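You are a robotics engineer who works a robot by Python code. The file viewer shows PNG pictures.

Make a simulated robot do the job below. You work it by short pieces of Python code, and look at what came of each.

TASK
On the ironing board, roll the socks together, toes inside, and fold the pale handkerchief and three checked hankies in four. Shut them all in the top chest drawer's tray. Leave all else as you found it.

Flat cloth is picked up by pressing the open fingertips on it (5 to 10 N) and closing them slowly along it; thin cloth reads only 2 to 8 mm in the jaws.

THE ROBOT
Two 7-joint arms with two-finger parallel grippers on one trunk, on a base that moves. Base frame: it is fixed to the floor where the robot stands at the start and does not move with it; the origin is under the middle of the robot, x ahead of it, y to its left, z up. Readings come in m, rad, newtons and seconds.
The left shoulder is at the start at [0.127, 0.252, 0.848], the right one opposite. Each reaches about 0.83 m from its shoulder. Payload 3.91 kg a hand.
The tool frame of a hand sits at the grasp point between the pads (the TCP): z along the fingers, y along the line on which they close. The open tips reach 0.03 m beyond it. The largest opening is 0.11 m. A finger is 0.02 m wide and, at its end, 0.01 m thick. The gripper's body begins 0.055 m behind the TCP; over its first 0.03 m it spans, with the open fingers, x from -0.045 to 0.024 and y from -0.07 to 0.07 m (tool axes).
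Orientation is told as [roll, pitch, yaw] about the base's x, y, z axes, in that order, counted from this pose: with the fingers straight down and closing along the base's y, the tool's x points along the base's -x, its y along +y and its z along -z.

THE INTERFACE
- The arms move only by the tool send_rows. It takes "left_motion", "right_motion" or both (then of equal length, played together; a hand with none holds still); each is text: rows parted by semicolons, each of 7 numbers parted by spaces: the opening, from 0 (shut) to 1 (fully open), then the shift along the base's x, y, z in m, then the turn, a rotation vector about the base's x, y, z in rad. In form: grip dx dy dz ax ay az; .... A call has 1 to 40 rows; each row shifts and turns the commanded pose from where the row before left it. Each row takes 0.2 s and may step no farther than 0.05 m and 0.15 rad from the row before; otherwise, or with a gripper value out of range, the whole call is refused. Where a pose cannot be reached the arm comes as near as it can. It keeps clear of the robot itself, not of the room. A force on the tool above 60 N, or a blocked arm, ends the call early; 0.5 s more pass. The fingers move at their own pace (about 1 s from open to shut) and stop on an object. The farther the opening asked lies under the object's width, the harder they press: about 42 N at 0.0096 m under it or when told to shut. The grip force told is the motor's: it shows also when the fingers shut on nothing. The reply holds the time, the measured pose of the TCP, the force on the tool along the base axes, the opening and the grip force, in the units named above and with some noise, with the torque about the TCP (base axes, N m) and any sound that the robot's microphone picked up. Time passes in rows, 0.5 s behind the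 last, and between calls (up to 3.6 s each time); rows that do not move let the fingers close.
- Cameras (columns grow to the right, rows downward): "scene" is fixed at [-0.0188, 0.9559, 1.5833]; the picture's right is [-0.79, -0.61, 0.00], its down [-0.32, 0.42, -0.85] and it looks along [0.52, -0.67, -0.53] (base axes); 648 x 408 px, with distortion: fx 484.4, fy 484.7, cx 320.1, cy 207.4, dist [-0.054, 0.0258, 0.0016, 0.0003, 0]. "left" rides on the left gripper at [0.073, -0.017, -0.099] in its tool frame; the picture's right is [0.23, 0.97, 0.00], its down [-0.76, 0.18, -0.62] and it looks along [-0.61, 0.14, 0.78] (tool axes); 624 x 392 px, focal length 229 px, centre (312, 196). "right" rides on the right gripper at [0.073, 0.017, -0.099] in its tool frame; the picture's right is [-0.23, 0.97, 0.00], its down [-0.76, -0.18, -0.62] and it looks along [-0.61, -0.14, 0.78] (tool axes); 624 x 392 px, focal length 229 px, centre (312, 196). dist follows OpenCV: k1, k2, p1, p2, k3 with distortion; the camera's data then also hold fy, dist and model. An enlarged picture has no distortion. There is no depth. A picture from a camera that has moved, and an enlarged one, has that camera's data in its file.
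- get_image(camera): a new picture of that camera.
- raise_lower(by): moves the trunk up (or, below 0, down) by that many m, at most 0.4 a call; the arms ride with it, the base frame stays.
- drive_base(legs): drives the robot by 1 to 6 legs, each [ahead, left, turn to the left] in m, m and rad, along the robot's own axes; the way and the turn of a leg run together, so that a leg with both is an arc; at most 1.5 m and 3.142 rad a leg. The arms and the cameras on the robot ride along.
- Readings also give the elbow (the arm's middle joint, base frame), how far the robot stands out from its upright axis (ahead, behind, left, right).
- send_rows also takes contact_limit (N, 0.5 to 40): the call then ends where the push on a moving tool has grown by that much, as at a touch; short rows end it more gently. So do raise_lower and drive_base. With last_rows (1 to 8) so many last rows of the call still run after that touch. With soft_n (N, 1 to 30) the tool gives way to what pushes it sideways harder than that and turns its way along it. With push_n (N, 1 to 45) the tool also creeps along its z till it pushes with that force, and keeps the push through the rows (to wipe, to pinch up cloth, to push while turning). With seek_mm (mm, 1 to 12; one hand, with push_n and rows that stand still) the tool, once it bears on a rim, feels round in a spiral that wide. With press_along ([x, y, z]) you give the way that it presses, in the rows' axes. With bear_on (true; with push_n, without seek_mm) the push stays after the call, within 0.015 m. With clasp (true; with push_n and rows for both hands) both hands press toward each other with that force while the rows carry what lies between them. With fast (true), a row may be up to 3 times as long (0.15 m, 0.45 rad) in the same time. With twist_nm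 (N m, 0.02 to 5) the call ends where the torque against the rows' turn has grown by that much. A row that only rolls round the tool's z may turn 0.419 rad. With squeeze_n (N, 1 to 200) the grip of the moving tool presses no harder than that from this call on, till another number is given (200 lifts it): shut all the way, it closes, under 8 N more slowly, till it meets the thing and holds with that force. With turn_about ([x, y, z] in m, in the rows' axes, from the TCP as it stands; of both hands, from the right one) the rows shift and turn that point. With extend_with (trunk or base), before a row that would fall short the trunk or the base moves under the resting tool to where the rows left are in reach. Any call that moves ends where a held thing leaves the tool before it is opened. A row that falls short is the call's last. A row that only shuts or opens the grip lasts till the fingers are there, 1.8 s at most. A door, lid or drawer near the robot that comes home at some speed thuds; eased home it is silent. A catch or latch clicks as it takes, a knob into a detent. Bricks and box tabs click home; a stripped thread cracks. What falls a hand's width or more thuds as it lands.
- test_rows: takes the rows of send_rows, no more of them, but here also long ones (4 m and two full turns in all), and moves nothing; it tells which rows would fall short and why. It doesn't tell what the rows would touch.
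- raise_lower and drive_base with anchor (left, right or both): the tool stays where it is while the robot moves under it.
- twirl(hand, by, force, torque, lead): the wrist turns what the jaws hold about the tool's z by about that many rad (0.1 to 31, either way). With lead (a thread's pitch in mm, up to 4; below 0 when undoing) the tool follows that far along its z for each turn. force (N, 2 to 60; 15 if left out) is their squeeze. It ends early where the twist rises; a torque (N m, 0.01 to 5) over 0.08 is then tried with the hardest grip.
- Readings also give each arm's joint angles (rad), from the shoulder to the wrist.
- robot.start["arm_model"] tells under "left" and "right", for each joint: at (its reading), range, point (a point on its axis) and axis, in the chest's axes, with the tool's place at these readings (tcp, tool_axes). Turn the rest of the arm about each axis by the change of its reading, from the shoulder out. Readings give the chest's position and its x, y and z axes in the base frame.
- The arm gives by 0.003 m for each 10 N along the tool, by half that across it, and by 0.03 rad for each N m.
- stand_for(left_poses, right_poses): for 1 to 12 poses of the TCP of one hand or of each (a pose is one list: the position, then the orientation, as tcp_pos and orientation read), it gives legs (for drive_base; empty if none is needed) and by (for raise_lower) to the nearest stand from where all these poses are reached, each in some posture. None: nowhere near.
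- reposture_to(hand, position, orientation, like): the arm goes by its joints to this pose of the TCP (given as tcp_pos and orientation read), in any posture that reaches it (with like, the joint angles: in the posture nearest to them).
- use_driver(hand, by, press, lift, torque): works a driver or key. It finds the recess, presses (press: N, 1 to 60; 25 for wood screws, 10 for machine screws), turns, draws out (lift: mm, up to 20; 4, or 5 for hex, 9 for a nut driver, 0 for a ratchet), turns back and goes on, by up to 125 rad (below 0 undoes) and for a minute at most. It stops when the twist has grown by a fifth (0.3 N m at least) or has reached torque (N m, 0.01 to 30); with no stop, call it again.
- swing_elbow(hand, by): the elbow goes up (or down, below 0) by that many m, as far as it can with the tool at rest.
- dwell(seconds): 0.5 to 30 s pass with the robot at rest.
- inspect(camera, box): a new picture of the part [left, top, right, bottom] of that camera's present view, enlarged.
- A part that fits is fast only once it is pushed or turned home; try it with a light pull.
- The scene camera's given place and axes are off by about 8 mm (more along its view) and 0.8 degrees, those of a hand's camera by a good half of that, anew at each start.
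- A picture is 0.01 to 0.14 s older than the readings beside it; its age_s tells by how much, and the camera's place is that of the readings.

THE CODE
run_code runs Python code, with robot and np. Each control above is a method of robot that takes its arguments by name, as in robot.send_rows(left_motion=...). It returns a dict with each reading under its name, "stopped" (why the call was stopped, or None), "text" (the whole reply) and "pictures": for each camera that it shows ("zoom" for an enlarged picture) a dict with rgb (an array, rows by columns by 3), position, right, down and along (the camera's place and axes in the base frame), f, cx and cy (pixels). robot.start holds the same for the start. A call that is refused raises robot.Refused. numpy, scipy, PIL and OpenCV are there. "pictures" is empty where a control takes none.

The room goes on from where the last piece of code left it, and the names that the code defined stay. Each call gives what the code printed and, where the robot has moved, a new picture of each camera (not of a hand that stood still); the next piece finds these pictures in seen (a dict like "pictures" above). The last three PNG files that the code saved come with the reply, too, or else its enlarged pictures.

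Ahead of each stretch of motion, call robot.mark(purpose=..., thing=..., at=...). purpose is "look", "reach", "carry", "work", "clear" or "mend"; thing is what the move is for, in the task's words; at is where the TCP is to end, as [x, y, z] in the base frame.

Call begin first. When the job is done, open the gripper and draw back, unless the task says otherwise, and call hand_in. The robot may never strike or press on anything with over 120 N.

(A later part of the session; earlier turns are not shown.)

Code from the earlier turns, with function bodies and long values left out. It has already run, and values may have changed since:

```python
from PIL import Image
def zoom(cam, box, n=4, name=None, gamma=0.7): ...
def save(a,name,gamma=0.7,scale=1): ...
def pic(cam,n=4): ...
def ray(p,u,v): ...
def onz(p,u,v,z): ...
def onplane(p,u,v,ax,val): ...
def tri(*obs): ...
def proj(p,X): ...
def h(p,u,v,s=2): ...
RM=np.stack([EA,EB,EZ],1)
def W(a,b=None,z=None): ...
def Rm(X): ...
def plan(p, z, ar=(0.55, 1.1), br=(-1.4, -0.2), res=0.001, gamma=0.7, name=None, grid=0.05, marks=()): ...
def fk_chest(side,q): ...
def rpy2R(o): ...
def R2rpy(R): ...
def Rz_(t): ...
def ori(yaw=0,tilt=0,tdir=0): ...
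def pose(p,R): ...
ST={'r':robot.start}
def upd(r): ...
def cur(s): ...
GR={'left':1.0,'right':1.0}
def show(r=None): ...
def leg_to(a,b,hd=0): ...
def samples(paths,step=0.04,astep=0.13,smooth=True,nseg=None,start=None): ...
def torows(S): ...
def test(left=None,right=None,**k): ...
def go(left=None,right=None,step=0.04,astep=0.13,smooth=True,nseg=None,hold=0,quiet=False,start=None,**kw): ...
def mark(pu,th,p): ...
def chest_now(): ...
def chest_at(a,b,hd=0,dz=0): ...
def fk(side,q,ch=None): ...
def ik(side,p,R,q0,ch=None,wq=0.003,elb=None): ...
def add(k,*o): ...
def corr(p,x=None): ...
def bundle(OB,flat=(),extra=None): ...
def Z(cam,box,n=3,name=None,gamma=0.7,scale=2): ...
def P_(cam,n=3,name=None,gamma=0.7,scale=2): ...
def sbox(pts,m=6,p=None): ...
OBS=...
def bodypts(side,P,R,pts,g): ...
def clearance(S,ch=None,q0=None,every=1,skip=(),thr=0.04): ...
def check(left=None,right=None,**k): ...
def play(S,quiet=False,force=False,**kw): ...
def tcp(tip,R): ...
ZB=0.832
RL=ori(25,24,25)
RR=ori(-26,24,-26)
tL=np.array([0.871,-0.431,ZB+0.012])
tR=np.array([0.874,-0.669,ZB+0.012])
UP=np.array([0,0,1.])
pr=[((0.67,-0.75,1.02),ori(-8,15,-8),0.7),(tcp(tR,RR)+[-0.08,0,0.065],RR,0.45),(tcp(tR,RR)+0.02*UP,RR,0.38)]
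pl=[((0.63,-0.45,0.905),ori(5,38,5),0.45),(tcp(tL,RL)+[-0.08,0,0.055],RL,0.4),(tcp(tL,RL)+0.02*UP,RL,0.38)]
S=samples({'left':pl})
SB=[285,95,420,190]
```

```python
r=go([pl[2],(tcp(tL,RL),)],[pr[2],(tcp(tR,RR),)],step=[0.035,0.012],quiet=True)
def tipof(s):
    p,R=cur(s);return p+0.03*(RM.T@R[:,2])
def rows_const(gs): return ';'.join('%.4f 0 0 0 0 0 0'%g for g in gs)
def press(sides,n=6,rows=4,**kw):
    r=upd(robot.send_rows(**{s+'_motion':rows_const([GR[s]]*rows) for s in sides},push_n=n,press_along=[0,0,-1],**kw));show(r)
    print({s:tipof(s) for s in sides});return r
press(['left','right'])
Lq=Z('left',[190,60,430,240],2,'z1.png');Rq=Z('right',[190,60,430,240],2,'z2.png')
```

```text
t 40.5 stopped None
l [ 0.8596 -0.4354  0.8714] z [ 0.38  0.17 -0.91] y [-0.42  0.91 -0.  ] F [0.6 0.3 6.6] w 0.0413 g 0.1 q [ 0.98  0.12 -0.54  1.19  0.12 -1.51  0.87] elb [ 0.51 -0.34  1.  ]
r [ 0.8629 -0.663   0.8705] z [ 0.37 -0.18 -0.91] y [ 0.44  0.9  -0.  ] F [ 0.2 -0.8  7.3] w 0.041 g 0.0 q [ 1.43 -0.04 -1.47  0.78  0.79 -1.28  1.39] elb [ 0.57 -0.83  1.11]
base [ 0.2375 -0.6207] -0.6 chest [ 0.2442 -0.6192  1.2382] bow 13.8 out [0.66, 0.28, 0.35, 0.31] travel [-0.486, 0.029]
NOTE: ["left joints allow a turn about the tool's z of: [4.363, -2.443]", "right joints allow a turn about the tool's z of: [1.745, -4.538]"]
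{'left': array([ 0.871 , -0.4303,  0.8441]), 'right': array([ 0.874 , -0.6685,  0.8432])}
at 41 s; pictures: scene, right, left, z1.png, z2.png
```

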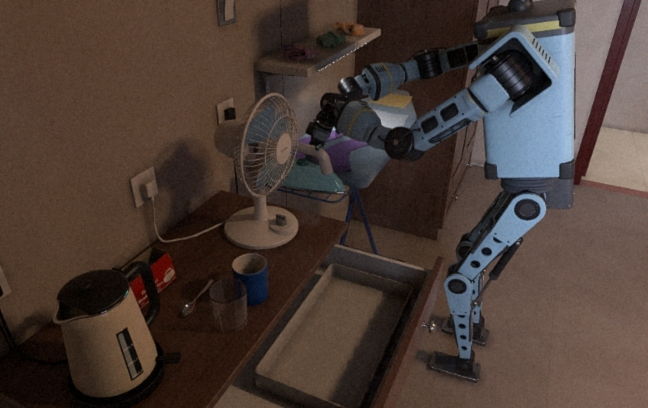

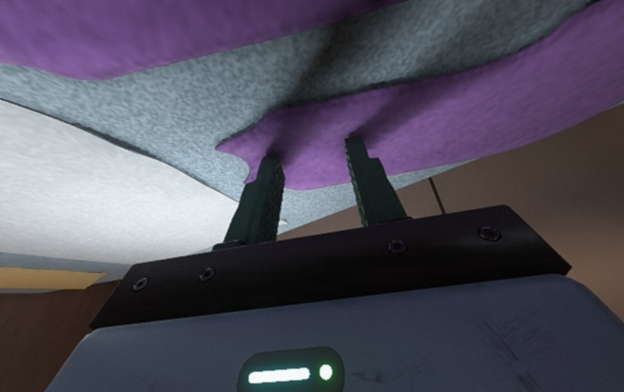

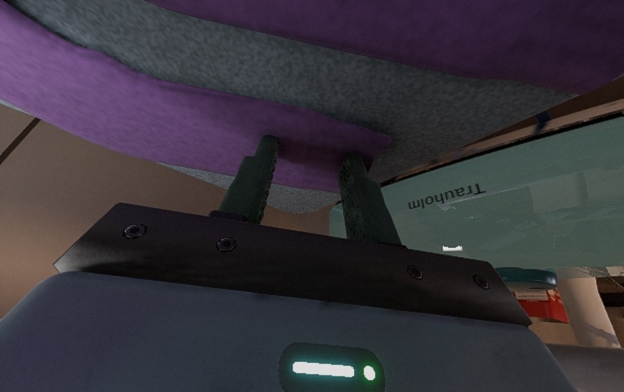

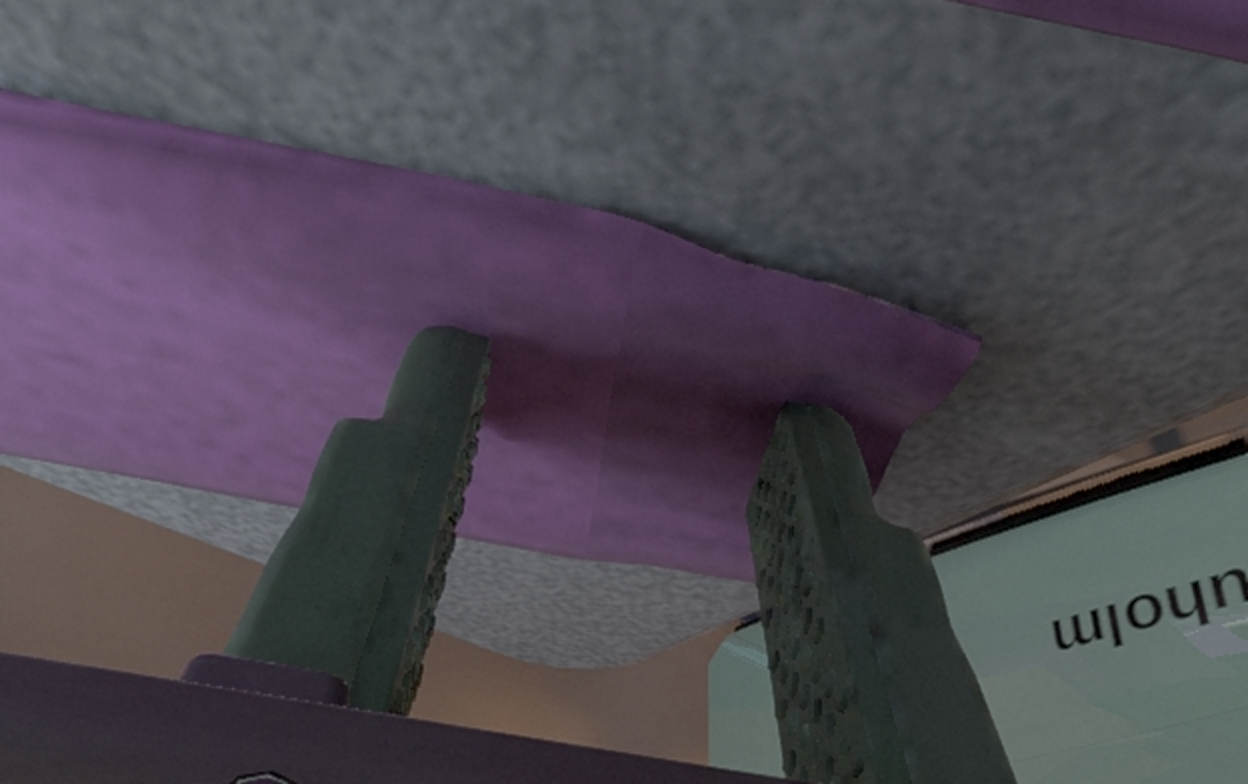

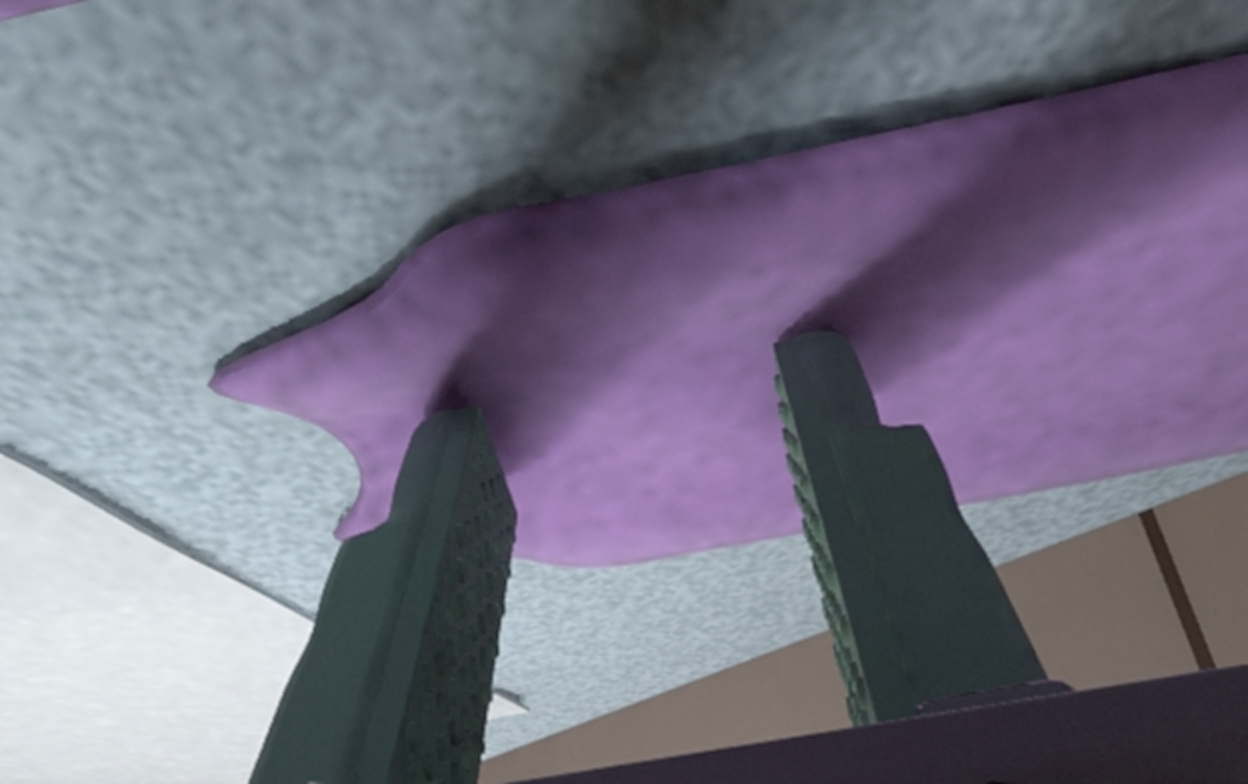

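```python
def pinch(spec,n=6,rows=7,tail=3,squeeze=30,gend=0.0,**kw):
    """spec: {side: shift (room) made while the jaws shut}"""
    M={}
    for s,d in spec.items():
        d=W(np.array(d,float))/rows
        gs=np.linspace(GR[s],0.05,rows+1)[1:]
        M[s+'_motion']=';'.join(['%.4f %.5f %.5f %.5f 0 0 0'%(g,*d) for g in gs]+['%.3f 0 0 0 0 0 0'%gend]*tail)
    r=upd(robot.send_rows(**M,push_n=n,press_along=[0,0,-1],squeeze_n=squeeze,**kw))
    for s in spec: GR[s]=gend
    show(r);print({s:tipof(s) for s in spec});return r
def ydir(s): return RM.T@cur(s)[1][:,1]
pinch({'left':-0.017*ydir('left'),'right':0.017*ydir('right')})
Lq=Z('left',[190,60,430,240],2,'z1.png');Rq=Z('right',[190,60,430,240],2,'z2.png')
```

```text
t 43.3 stopped None
l [ 0.8665 -0.4502  0.871 ] z [ 0.38  0.17 -0.91] y [-0.42  0.91 -0.01] F [-0.   0.8  5.3] w 0.0032 g 26.4 q [ 1.    0.08 -0.55  1.13  0.1  -1.49  0.88] elb [ 0.52 -0.36  1.01]
r [ 0.8706 -0.6479  0.8706] z [ 0.37 -0.18 -0.91] y [ 0.44  0.9  -0.  ] F [-0.8 -1.3  5.9] w 0.0032 g 26.2 q [ 1.44 -0.12 -1.46  0.64  0.79 -1.25  1.34] elb [ 0.57 -0.8   1.12]
base [ 0.2375 -0.6207] -0.6 chest [ 0.2444 -0.6191  1.238 ] bow 13.8 out [0.66, 0.28, 0.34, 0.31] travel [-0.486, 0.029]
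NOTE: ["left joints allow a turn about the tool's z of: [4.363, -2.443]", "right joints allow a turn about the tool's z of: [1.745, -4.363]"]
{'left': array([ 0.878 , -0.4451,  0.8437]), 'right': array([ 0.8817, -0.6534,  0.8433])}
at 43 s; pictures: scene, right, left, z1.png, z2.png
```

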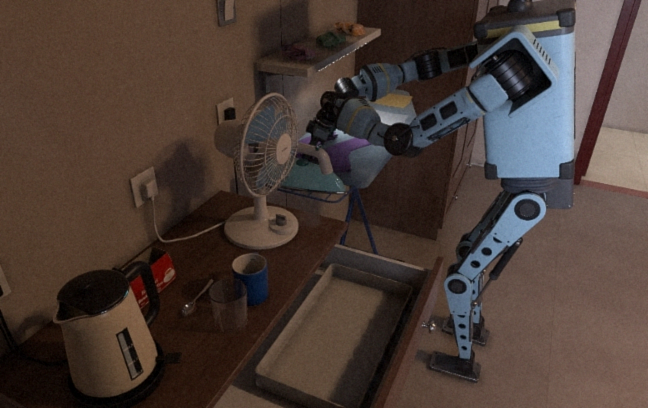

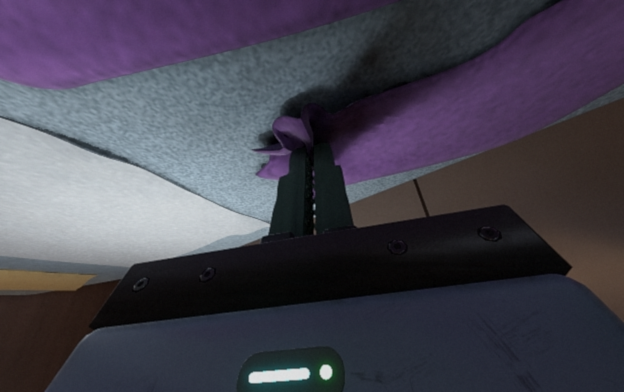

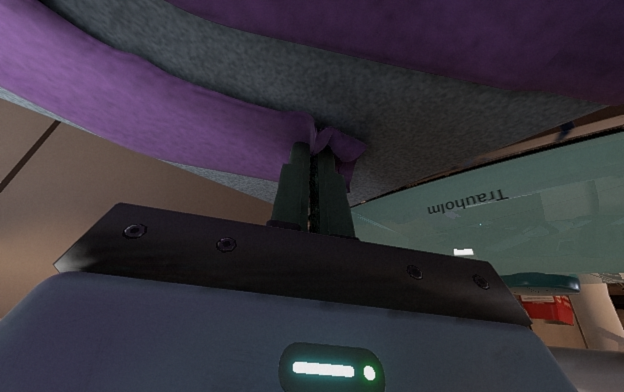

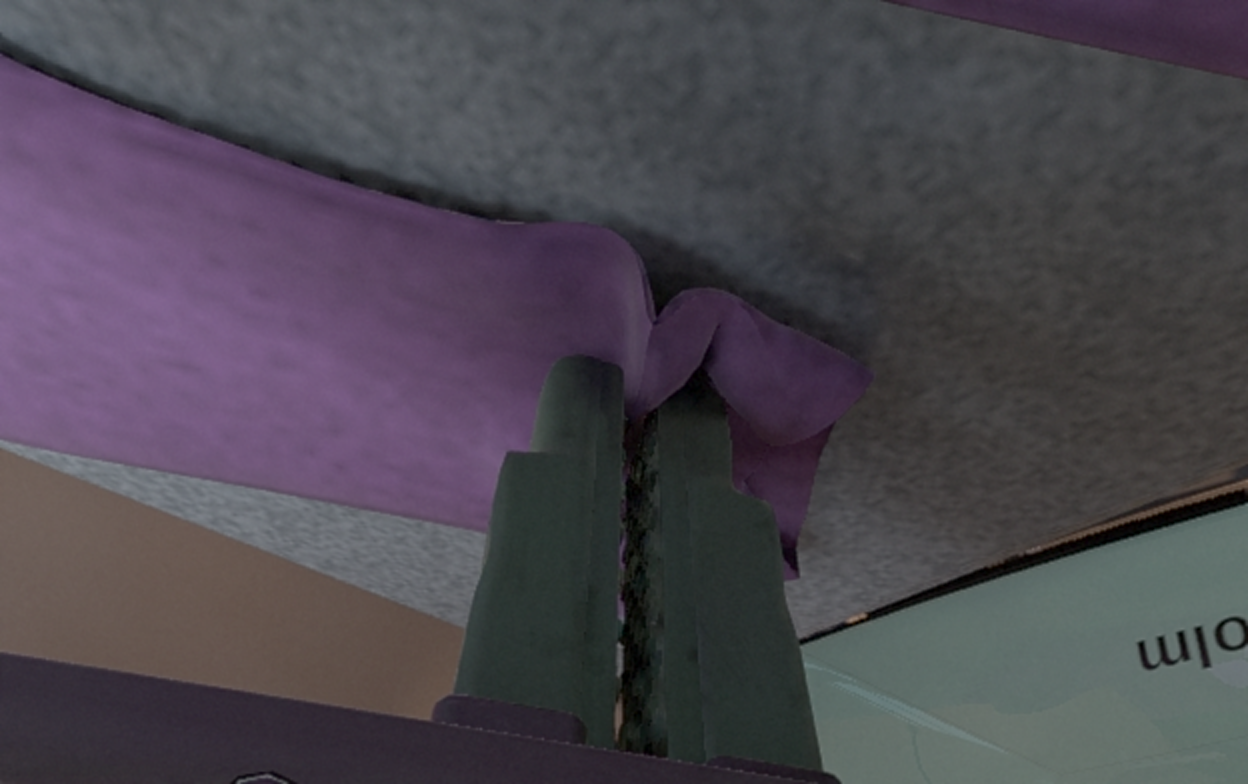

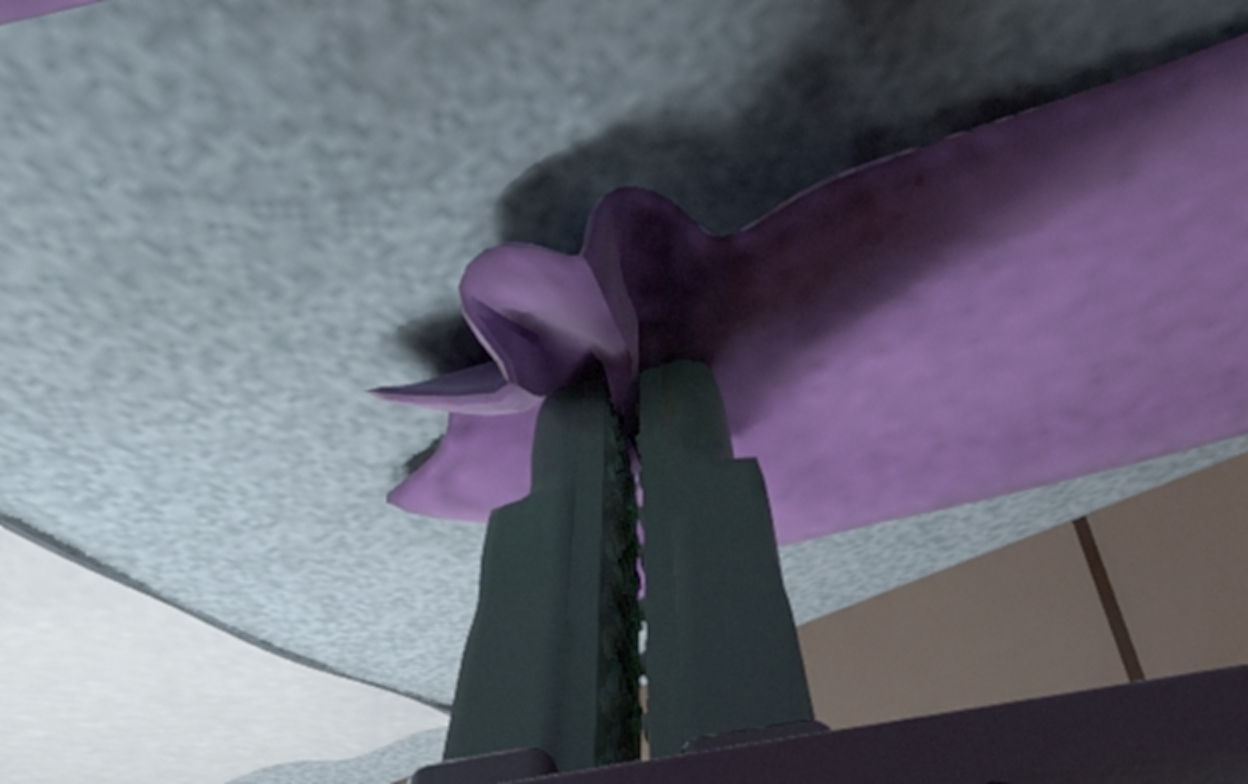

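```python
pL,RLc=cur('left');pR,RRc=cur('right')
SOCK0=(pL.copy(),pR.copy())
mark('carry','socks',pL+[-0.13,0,0.008])
wl=[(pL+[-0.015,0,0.03],),(pL+[-0.06,0,0.055],),(pL+[-0.105,0,0.05],)]
wr=[(pR+[-0.015,0,0.03],),(pR+[-0.06,0,0.055],),(pR+[-0.105,0,0.05],)]
clearance(samples({'left':wl,'right':wr},step=0.015),every=2)
r=go(wl,wr,step=0.015)
Zq=Z('scene',SB,3,'z1.png');Lq=P_('left',2,'z2.png');Rq=P_('right',2,'z3.png')
```

```text
left ik err 0.0000 q [ 0.79  0.19 -0.55  1.73  0.1  -1.85  0.95] elb [ 0.46 -0.32  0.97]
right ik err 0.0000 q [ 1.43  0.16 -1.47  1.43  0.77 -1.61  1.7 ] elb [ 0.57 -0.9   1.11]
hands (0.018, 'body', 'body', 0)
near: {('left', 'ironbody'): (0.037, 'body', 0), ('right', 'shelf'): (0.04, 'wrist', 2)}
t 46.0 stopped None
l [ 0.7617 -0.4499  0.9185] z [ 0.38  0.17 -0.91] y [-0.42  0.91 -0.  ] F [-0.  -0.1 -0.1] w 0.0032 g 25.8 q [ 0.78  0.18 -0.54  1.73  0.09 -1.85  0.93] elb [ 0.46 -0.32  0.96]
r [ 0.7662 -0.6475  0.9177] z [ 0.37 -0.18 -0.91] y [ 0.44  0.9  -0.  ] F [-0.3  0.1  0.2] w 0.0032 g 26.7 q [ 1.42  0.16 -1.47  1.43  0.76 -1.61  1.7 ] elb [ 0.57 -0.9   1.11]
base [ 0.2375 -0.6207] -0.6 chest [ 0.2457 -0.6193  1.2377] bow 14.0 out [0.56, 0.28, 0.36, 0.34] travel [-0.486, 0.029]
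NOTE: ["left joints allow a turn about the tool's z of: [4.712, -1.571]", "right joints allow a turn about the tool's z of: [1.92, -4.887]"]
at 46 s; pictures: scene, right, left, z1.png, z2.png, z3.png
```

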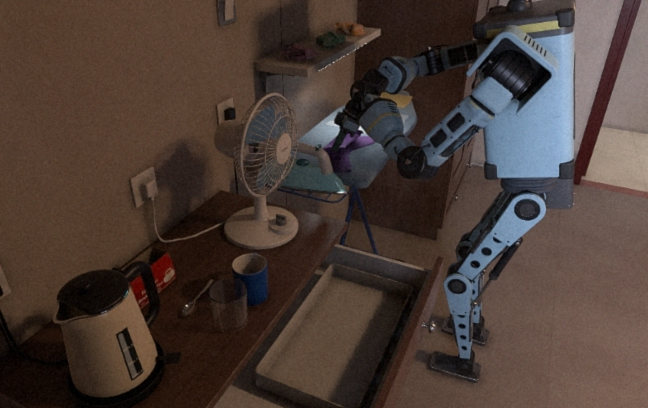

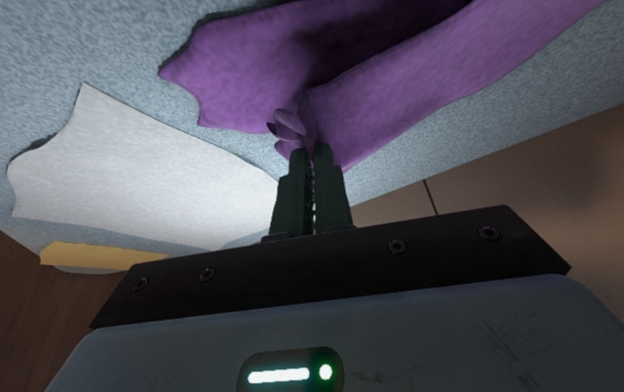

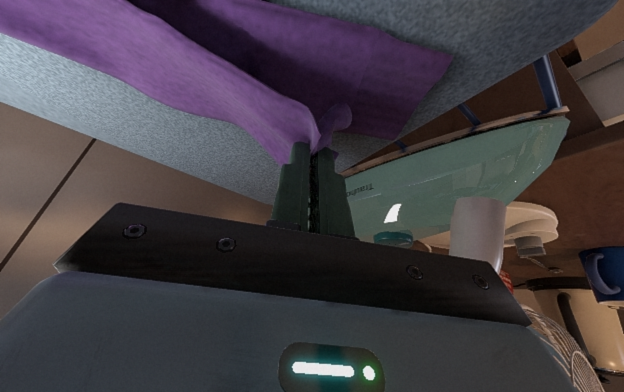

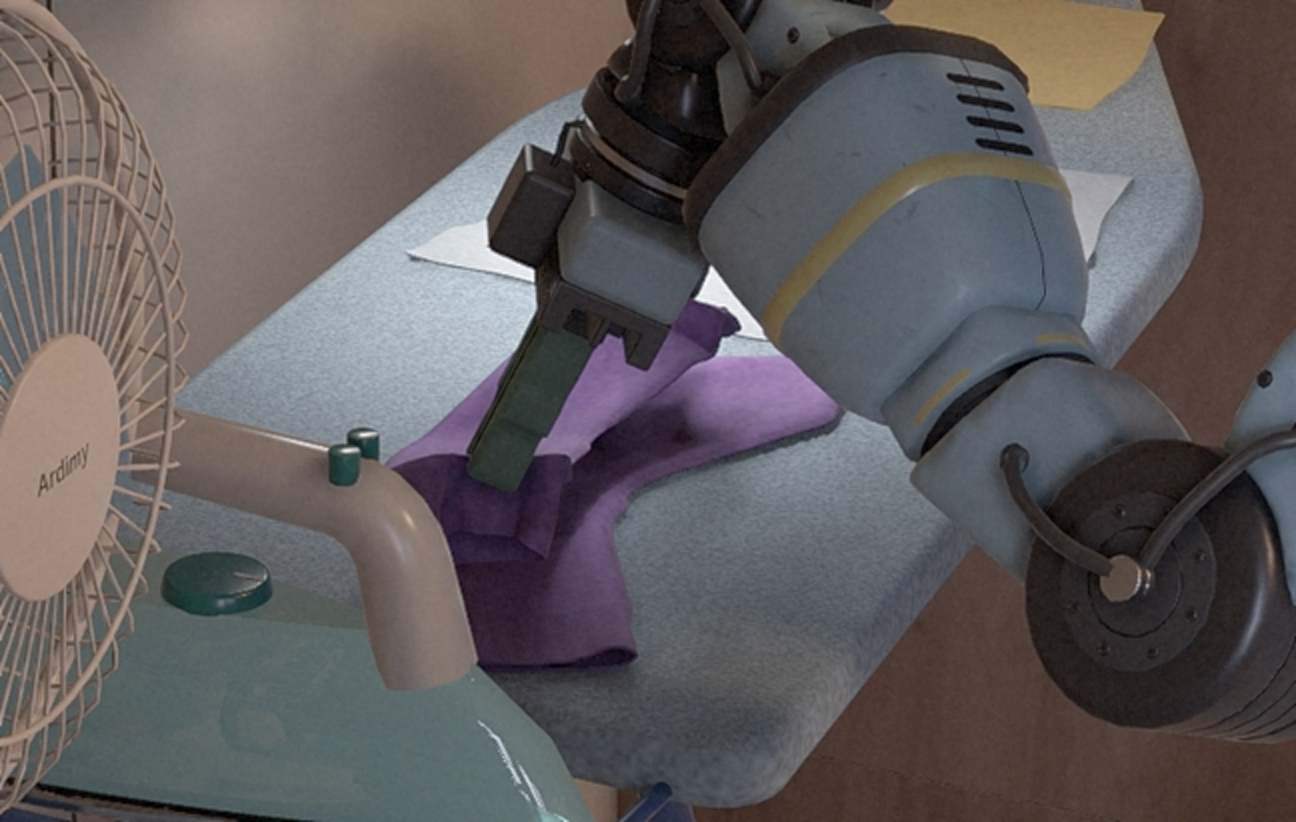

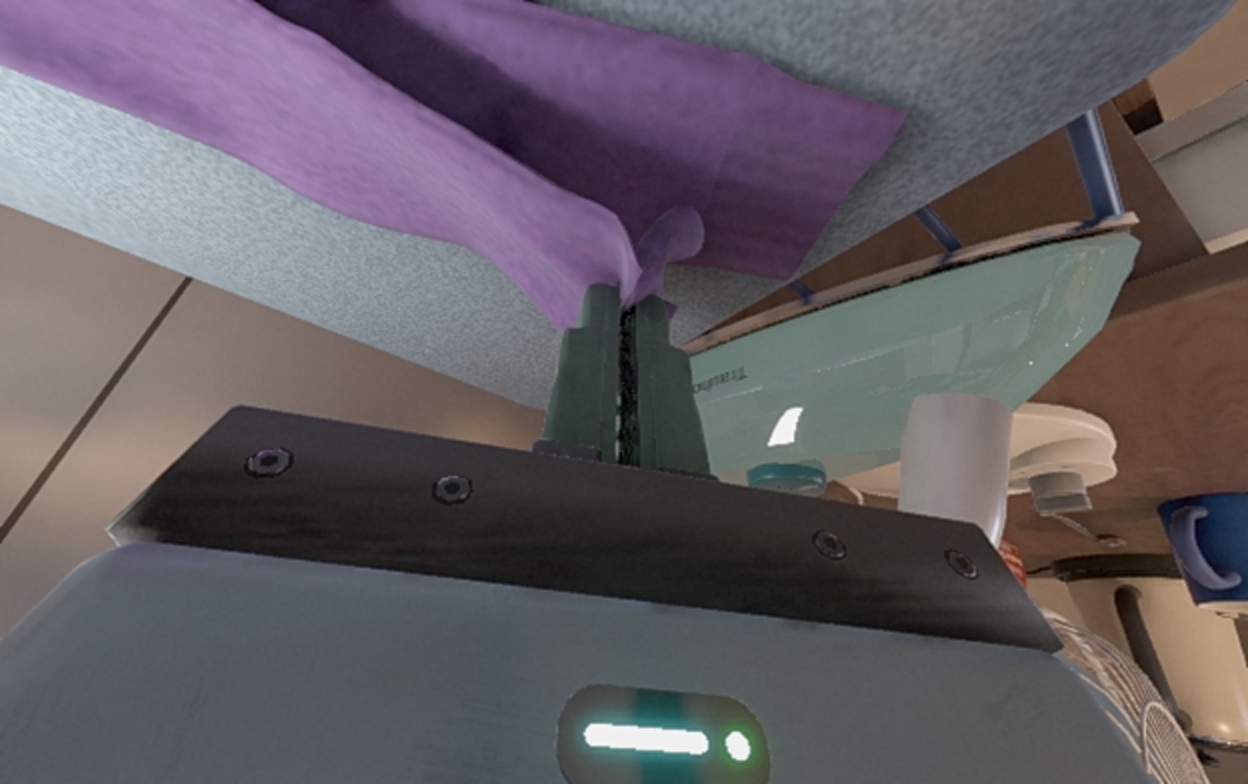

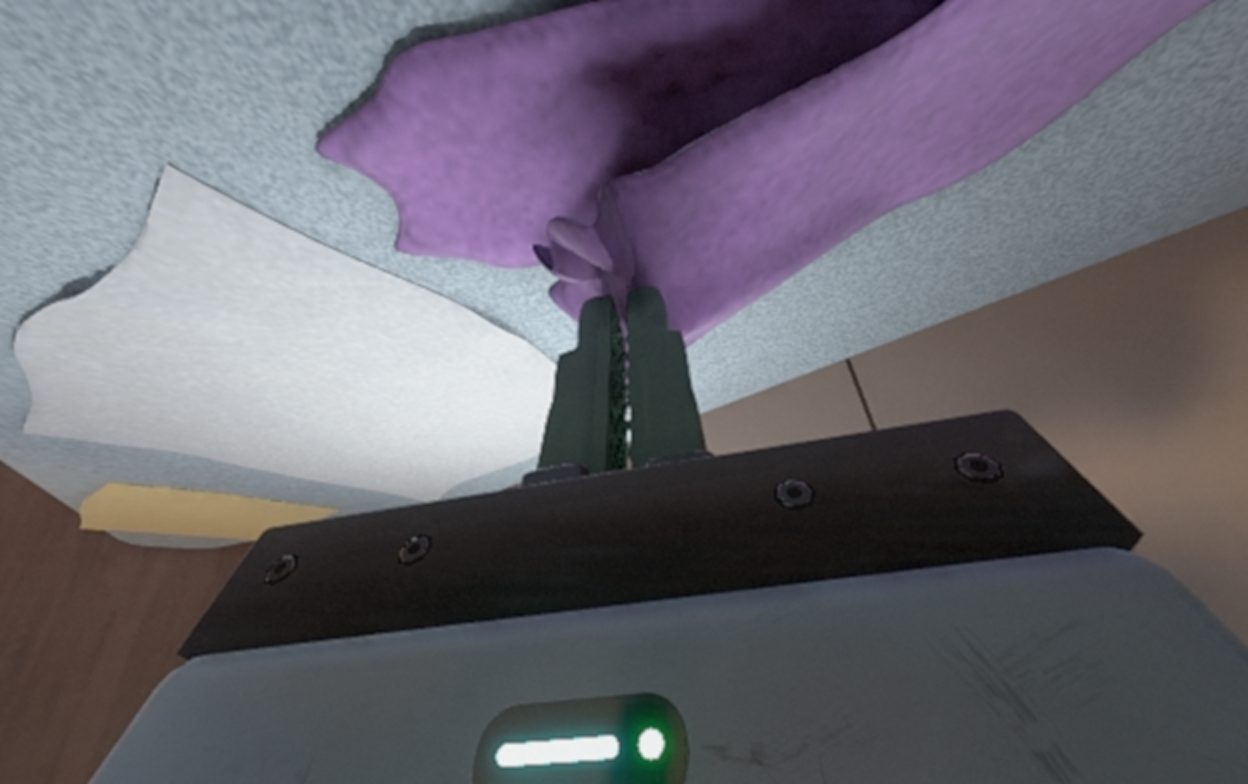

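```python
pL0,pR0=SOCK0
yl,yr=ydir('left'),ydir('right')
dn=np.array([-0.131,0,0.008])
r=go([(pL0+[-0.122,0,0.028],),(pL0+dn,)],[(pR0+[-0.122,0,0.028],),(pR0+dn,)],step=0.009,quiet=True)
Lq=Z('left',[190,60,430,240],2,'z1.png')
mark('clear','socks',pL0+dn+[-0.05,0,0.08])
r=go([(pL0+dn+0.018*yl,None,0.42),(pL0+dn+0.018*yl+[-0.01,0,0.03],),(pL0+dn+[-0.06,0.01,0.09],ori(15,15,15))],
     [(pR0+dn-0.018*yr,None,0.42),(pR0+dn-0.018*yr+[-0.01,0,0.03],),(pR0+dn+[-0.05,-0.03,0.08],ori(-26,10,-26))],nseg=[6,2,0],smooth=False)
Zq=Z('scene',SB,3,'z1.png');Lq=P_('left',2,'z2.png');Rq=P_('right',2,'z3.png')
```

```text
t 50.2 stopped None
l [ 0.6753 -0.4405  0.9682] z [ 0.25  0.07 -0.97] y [-0.26  0.97  0.01] F [-0.1  0.3 -0.1] w 0.0461 g 0.1 q [ 0.94  0.52 -0.77  2.07  0.68 -2.    1.21] elb [ 0.48 -0.22  1.02]
r [ 0.6888 -0.6786  0.9589] z [ 0.15 -0.08 -0.98] y [ 0.44  0.9  -0.  ] F [-0.2 -0.1  0.4] w 0.0461 g 0.0 q [ 1.4   0.33 -1.33  1.75  1.03 -1.77  1.76] elb [ 0.56 -0.95  1.11]
base [ 0.2375 -0.6207] -0.6 chest [ 0.2457 -0.6196  1.2377] bow 14.0 out [0.49, 0.28, 0.48, 0.4] travel [-0.486, 0.029]
NOTE: ["left joints allow a turn about the tool's z of: [4.712, -1.745]", "right joints allow a turn about the tool's z of: [1.396, -4.887]"]
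at 50 s; pictures: scene, right, left, z1.png, z2.png, z3.png
```

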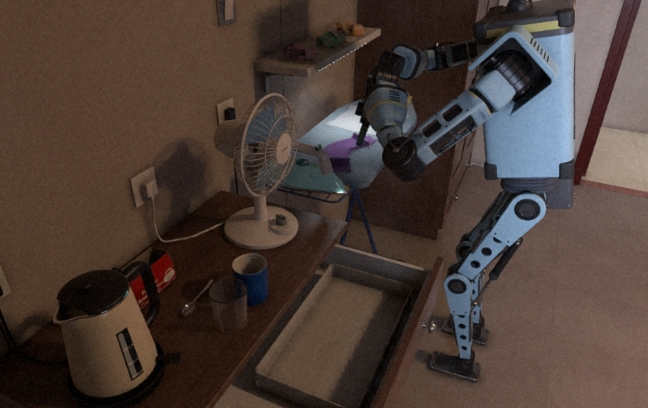

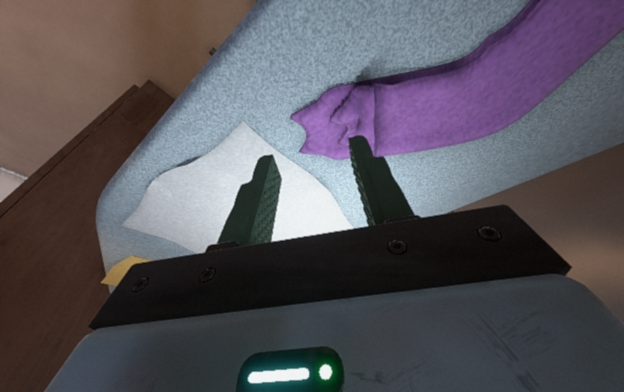

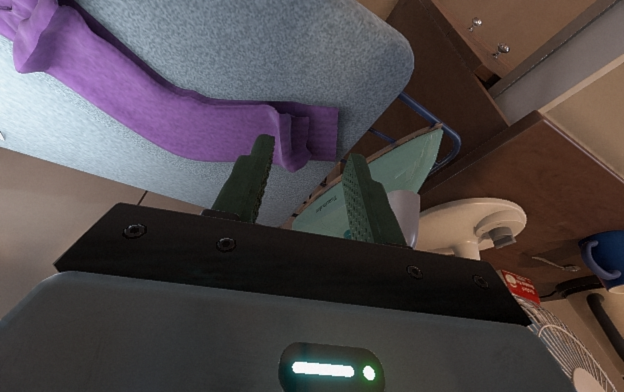

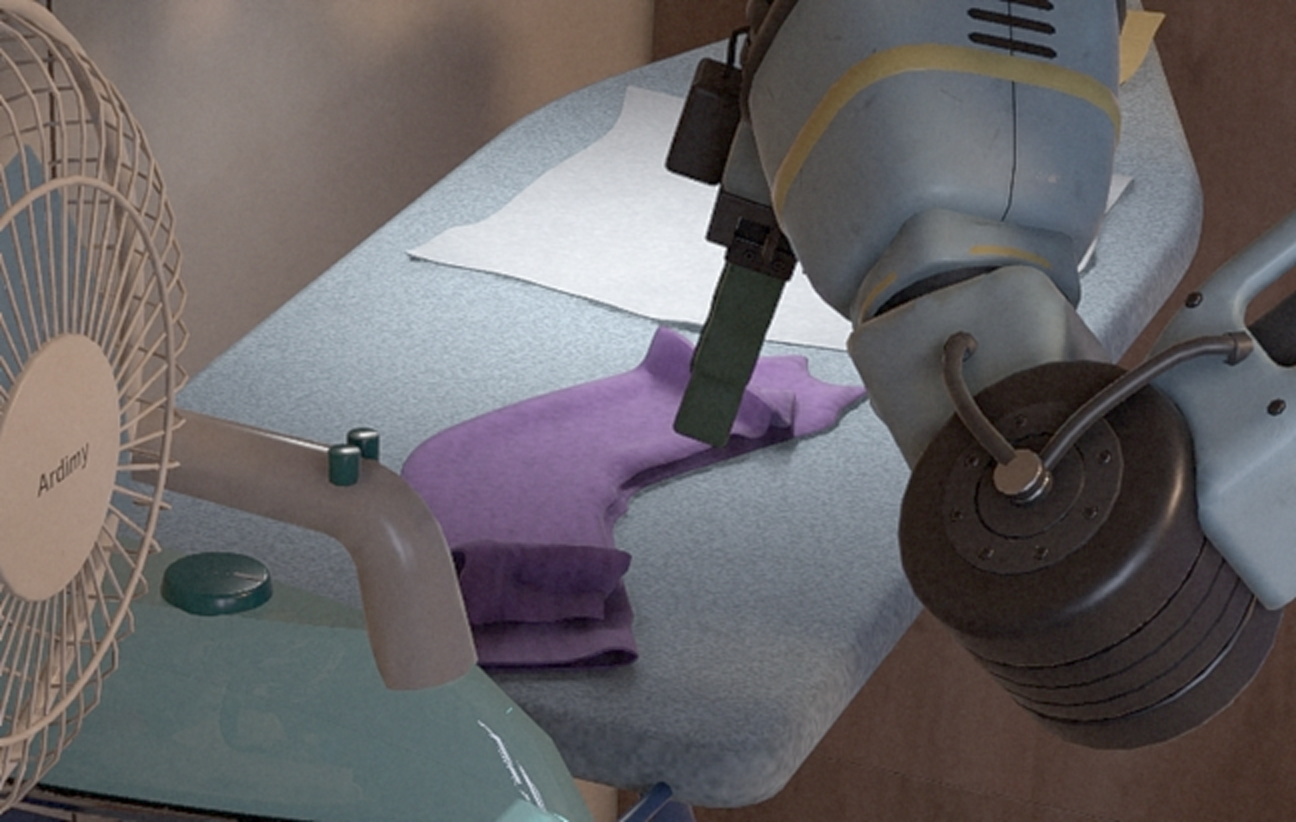

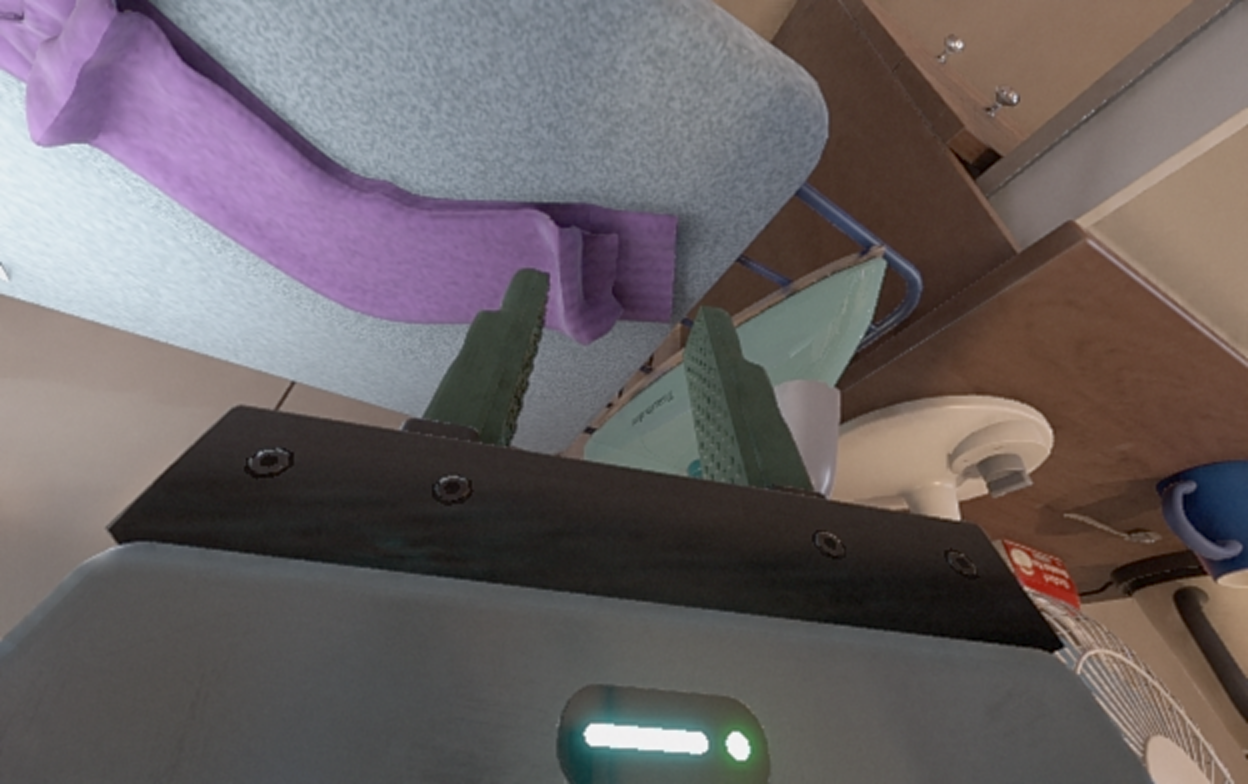

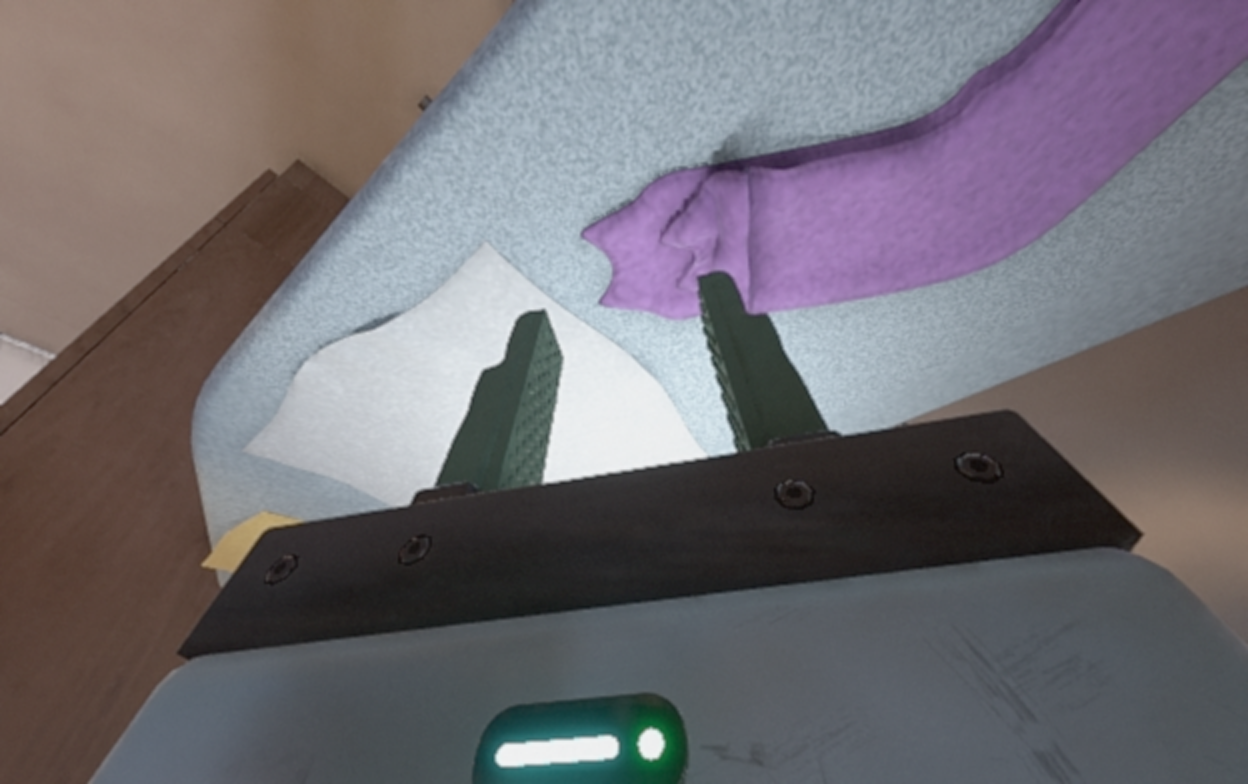

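```python
Rq=Z('right',[270,60,420,170],3,'z1.png');Lq=Z('left',[230,85,370,185],3,'z2.png')
Rw=P_('right',3);Lw=P_('left',3)
a=plan(Rw,0.842,(0.66,0.88),(-0.76,-0.34),0.0005,0.8,None,0.02);b=plan(Lw,0.842,(0.66,0.88),(-0.76,-0.34),0.0005,0.8,None,0.02)
Image.fromarray(np.vstack([a,b])).save('p1.png')
```

```text
at 50 s; pictures: z1.png, z2.png, p1.png
```

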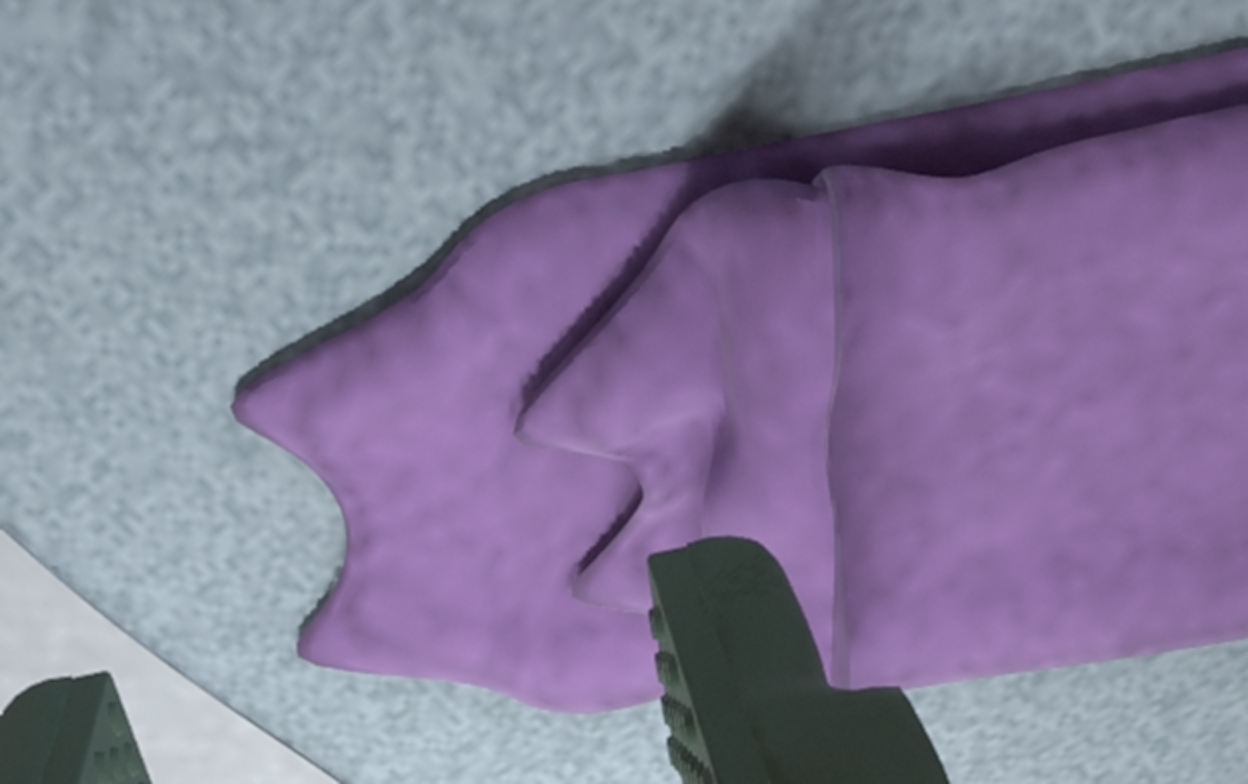

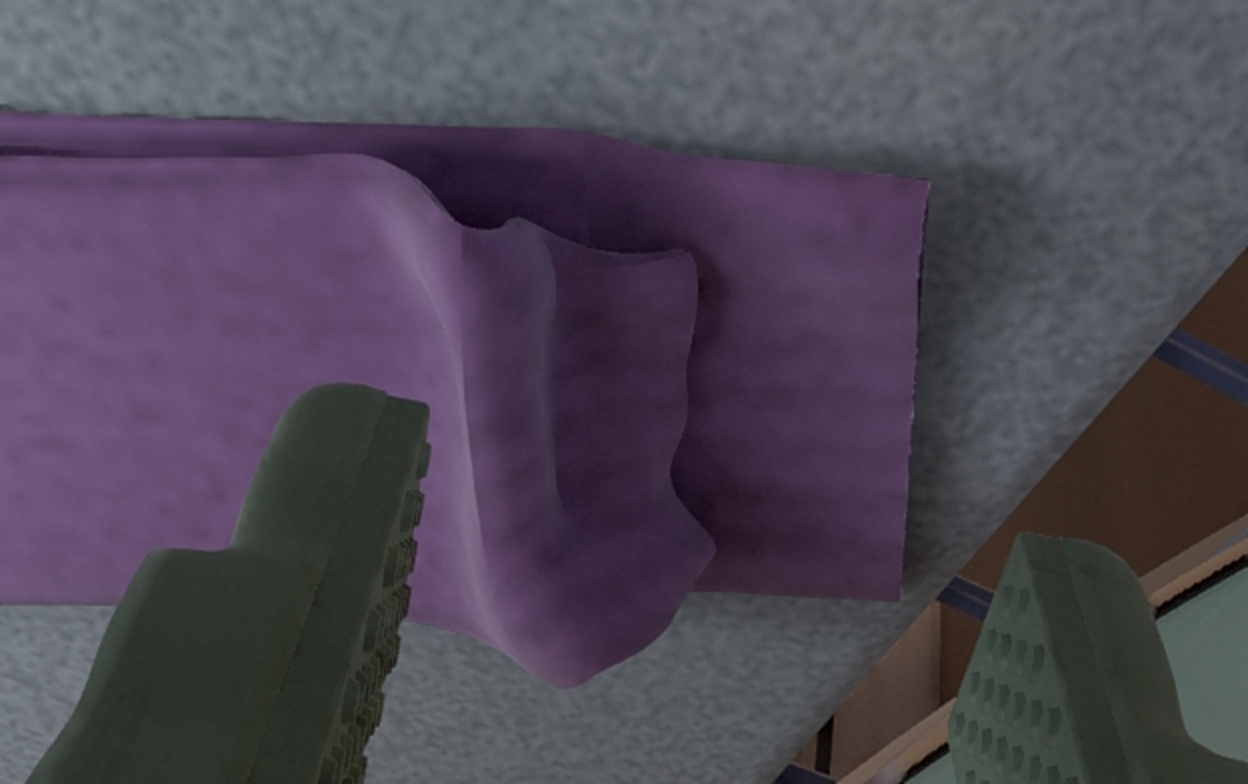

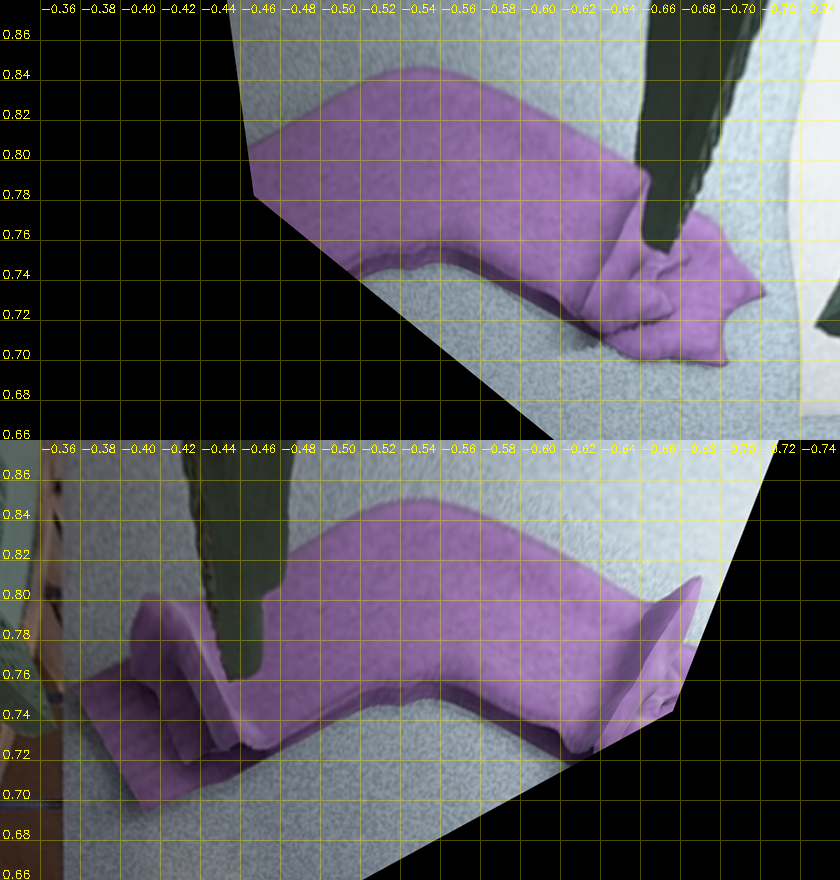

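```python
v=np.array([-0.42,0.91,0]);RLs=ori(25,16,25)
c=np.array([0.748,-0.444,ZB+0.019])+0.002*v
pl=[(tcp(c,RLs)+[-0.01,0,0.045],RLs,0.24),(tcp(c,RLs),RLs,0.23)]
pr=[((0.65,-0.74,0.96),ori(0,12,0),0.42),((0.62,-0.78,0.95),ori(20,15,20),0.42)]
if check(pl,pr,step=[0.03,0.015]):
    mark('work','socks',tcp(c,RLs))
    r=go(pl,pr,step=[0.03,0.015],quiet=True)
    press(['left'],4,3)
    Lq=Z('left',[190,60,430,240],2,'z1.png')
```

```text
TEST 8 rows: every row is in reach
left ik err 0.0000 q [ 0.92  0.43 -0.85  1.69  0.51 -1.75  1.24] elb [ 0.48 -0.25  1.  ]
right ik err 0.0000 q [ 1.37  0.81 -1.41  2.24  1.   -1.49  1.04] elb [ 0.49 -1.09  1.13]
hands (0.085, 'body', 'cam', 0)
near: {('left', 'ironbody'): (0.04, 'fing', 8)}
t 53.2 stopped None
l [ 0.7401 -0.4453  0.8753] z [ 0.25  0.12 -0.96] y [-0.42  0.91 -0.  ] F [-0.1  0.   0.5] w 0.0259 g 0.0 q [ 0.98  0.47 -0.95  1.69  0.58 -1.7   1.31] elb [ 0.49 -0.24  1.02]
r [ 0.62   -0.7793  0.95  ] z [ 0.24  0.09 -0.97] y [-0.34  0.94  0.  ] F [-0.1  0.   0.4] w 0.0461 g 0.2 q [ 1.35  0.81 -1.4   2.24  1.   -1.5   1.04] elb [ 0.49 -1.09  1.12]
base [ 0.2375 -0.6207] -0.6 chest [ 0.2461 -0.6192  1.237 ] bow 14.1 out [0.53, 0.28, 0.46, 0.54] travel [-0.486, 0.029]
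NOTE: ["left joints allow a turn about the tool's z of: [4.712, -2.443]"]
{'left': array([ 0.7477, -0.4418,  0.8465])}
at 53 s; pictures: scene, right, left, z1.png
```

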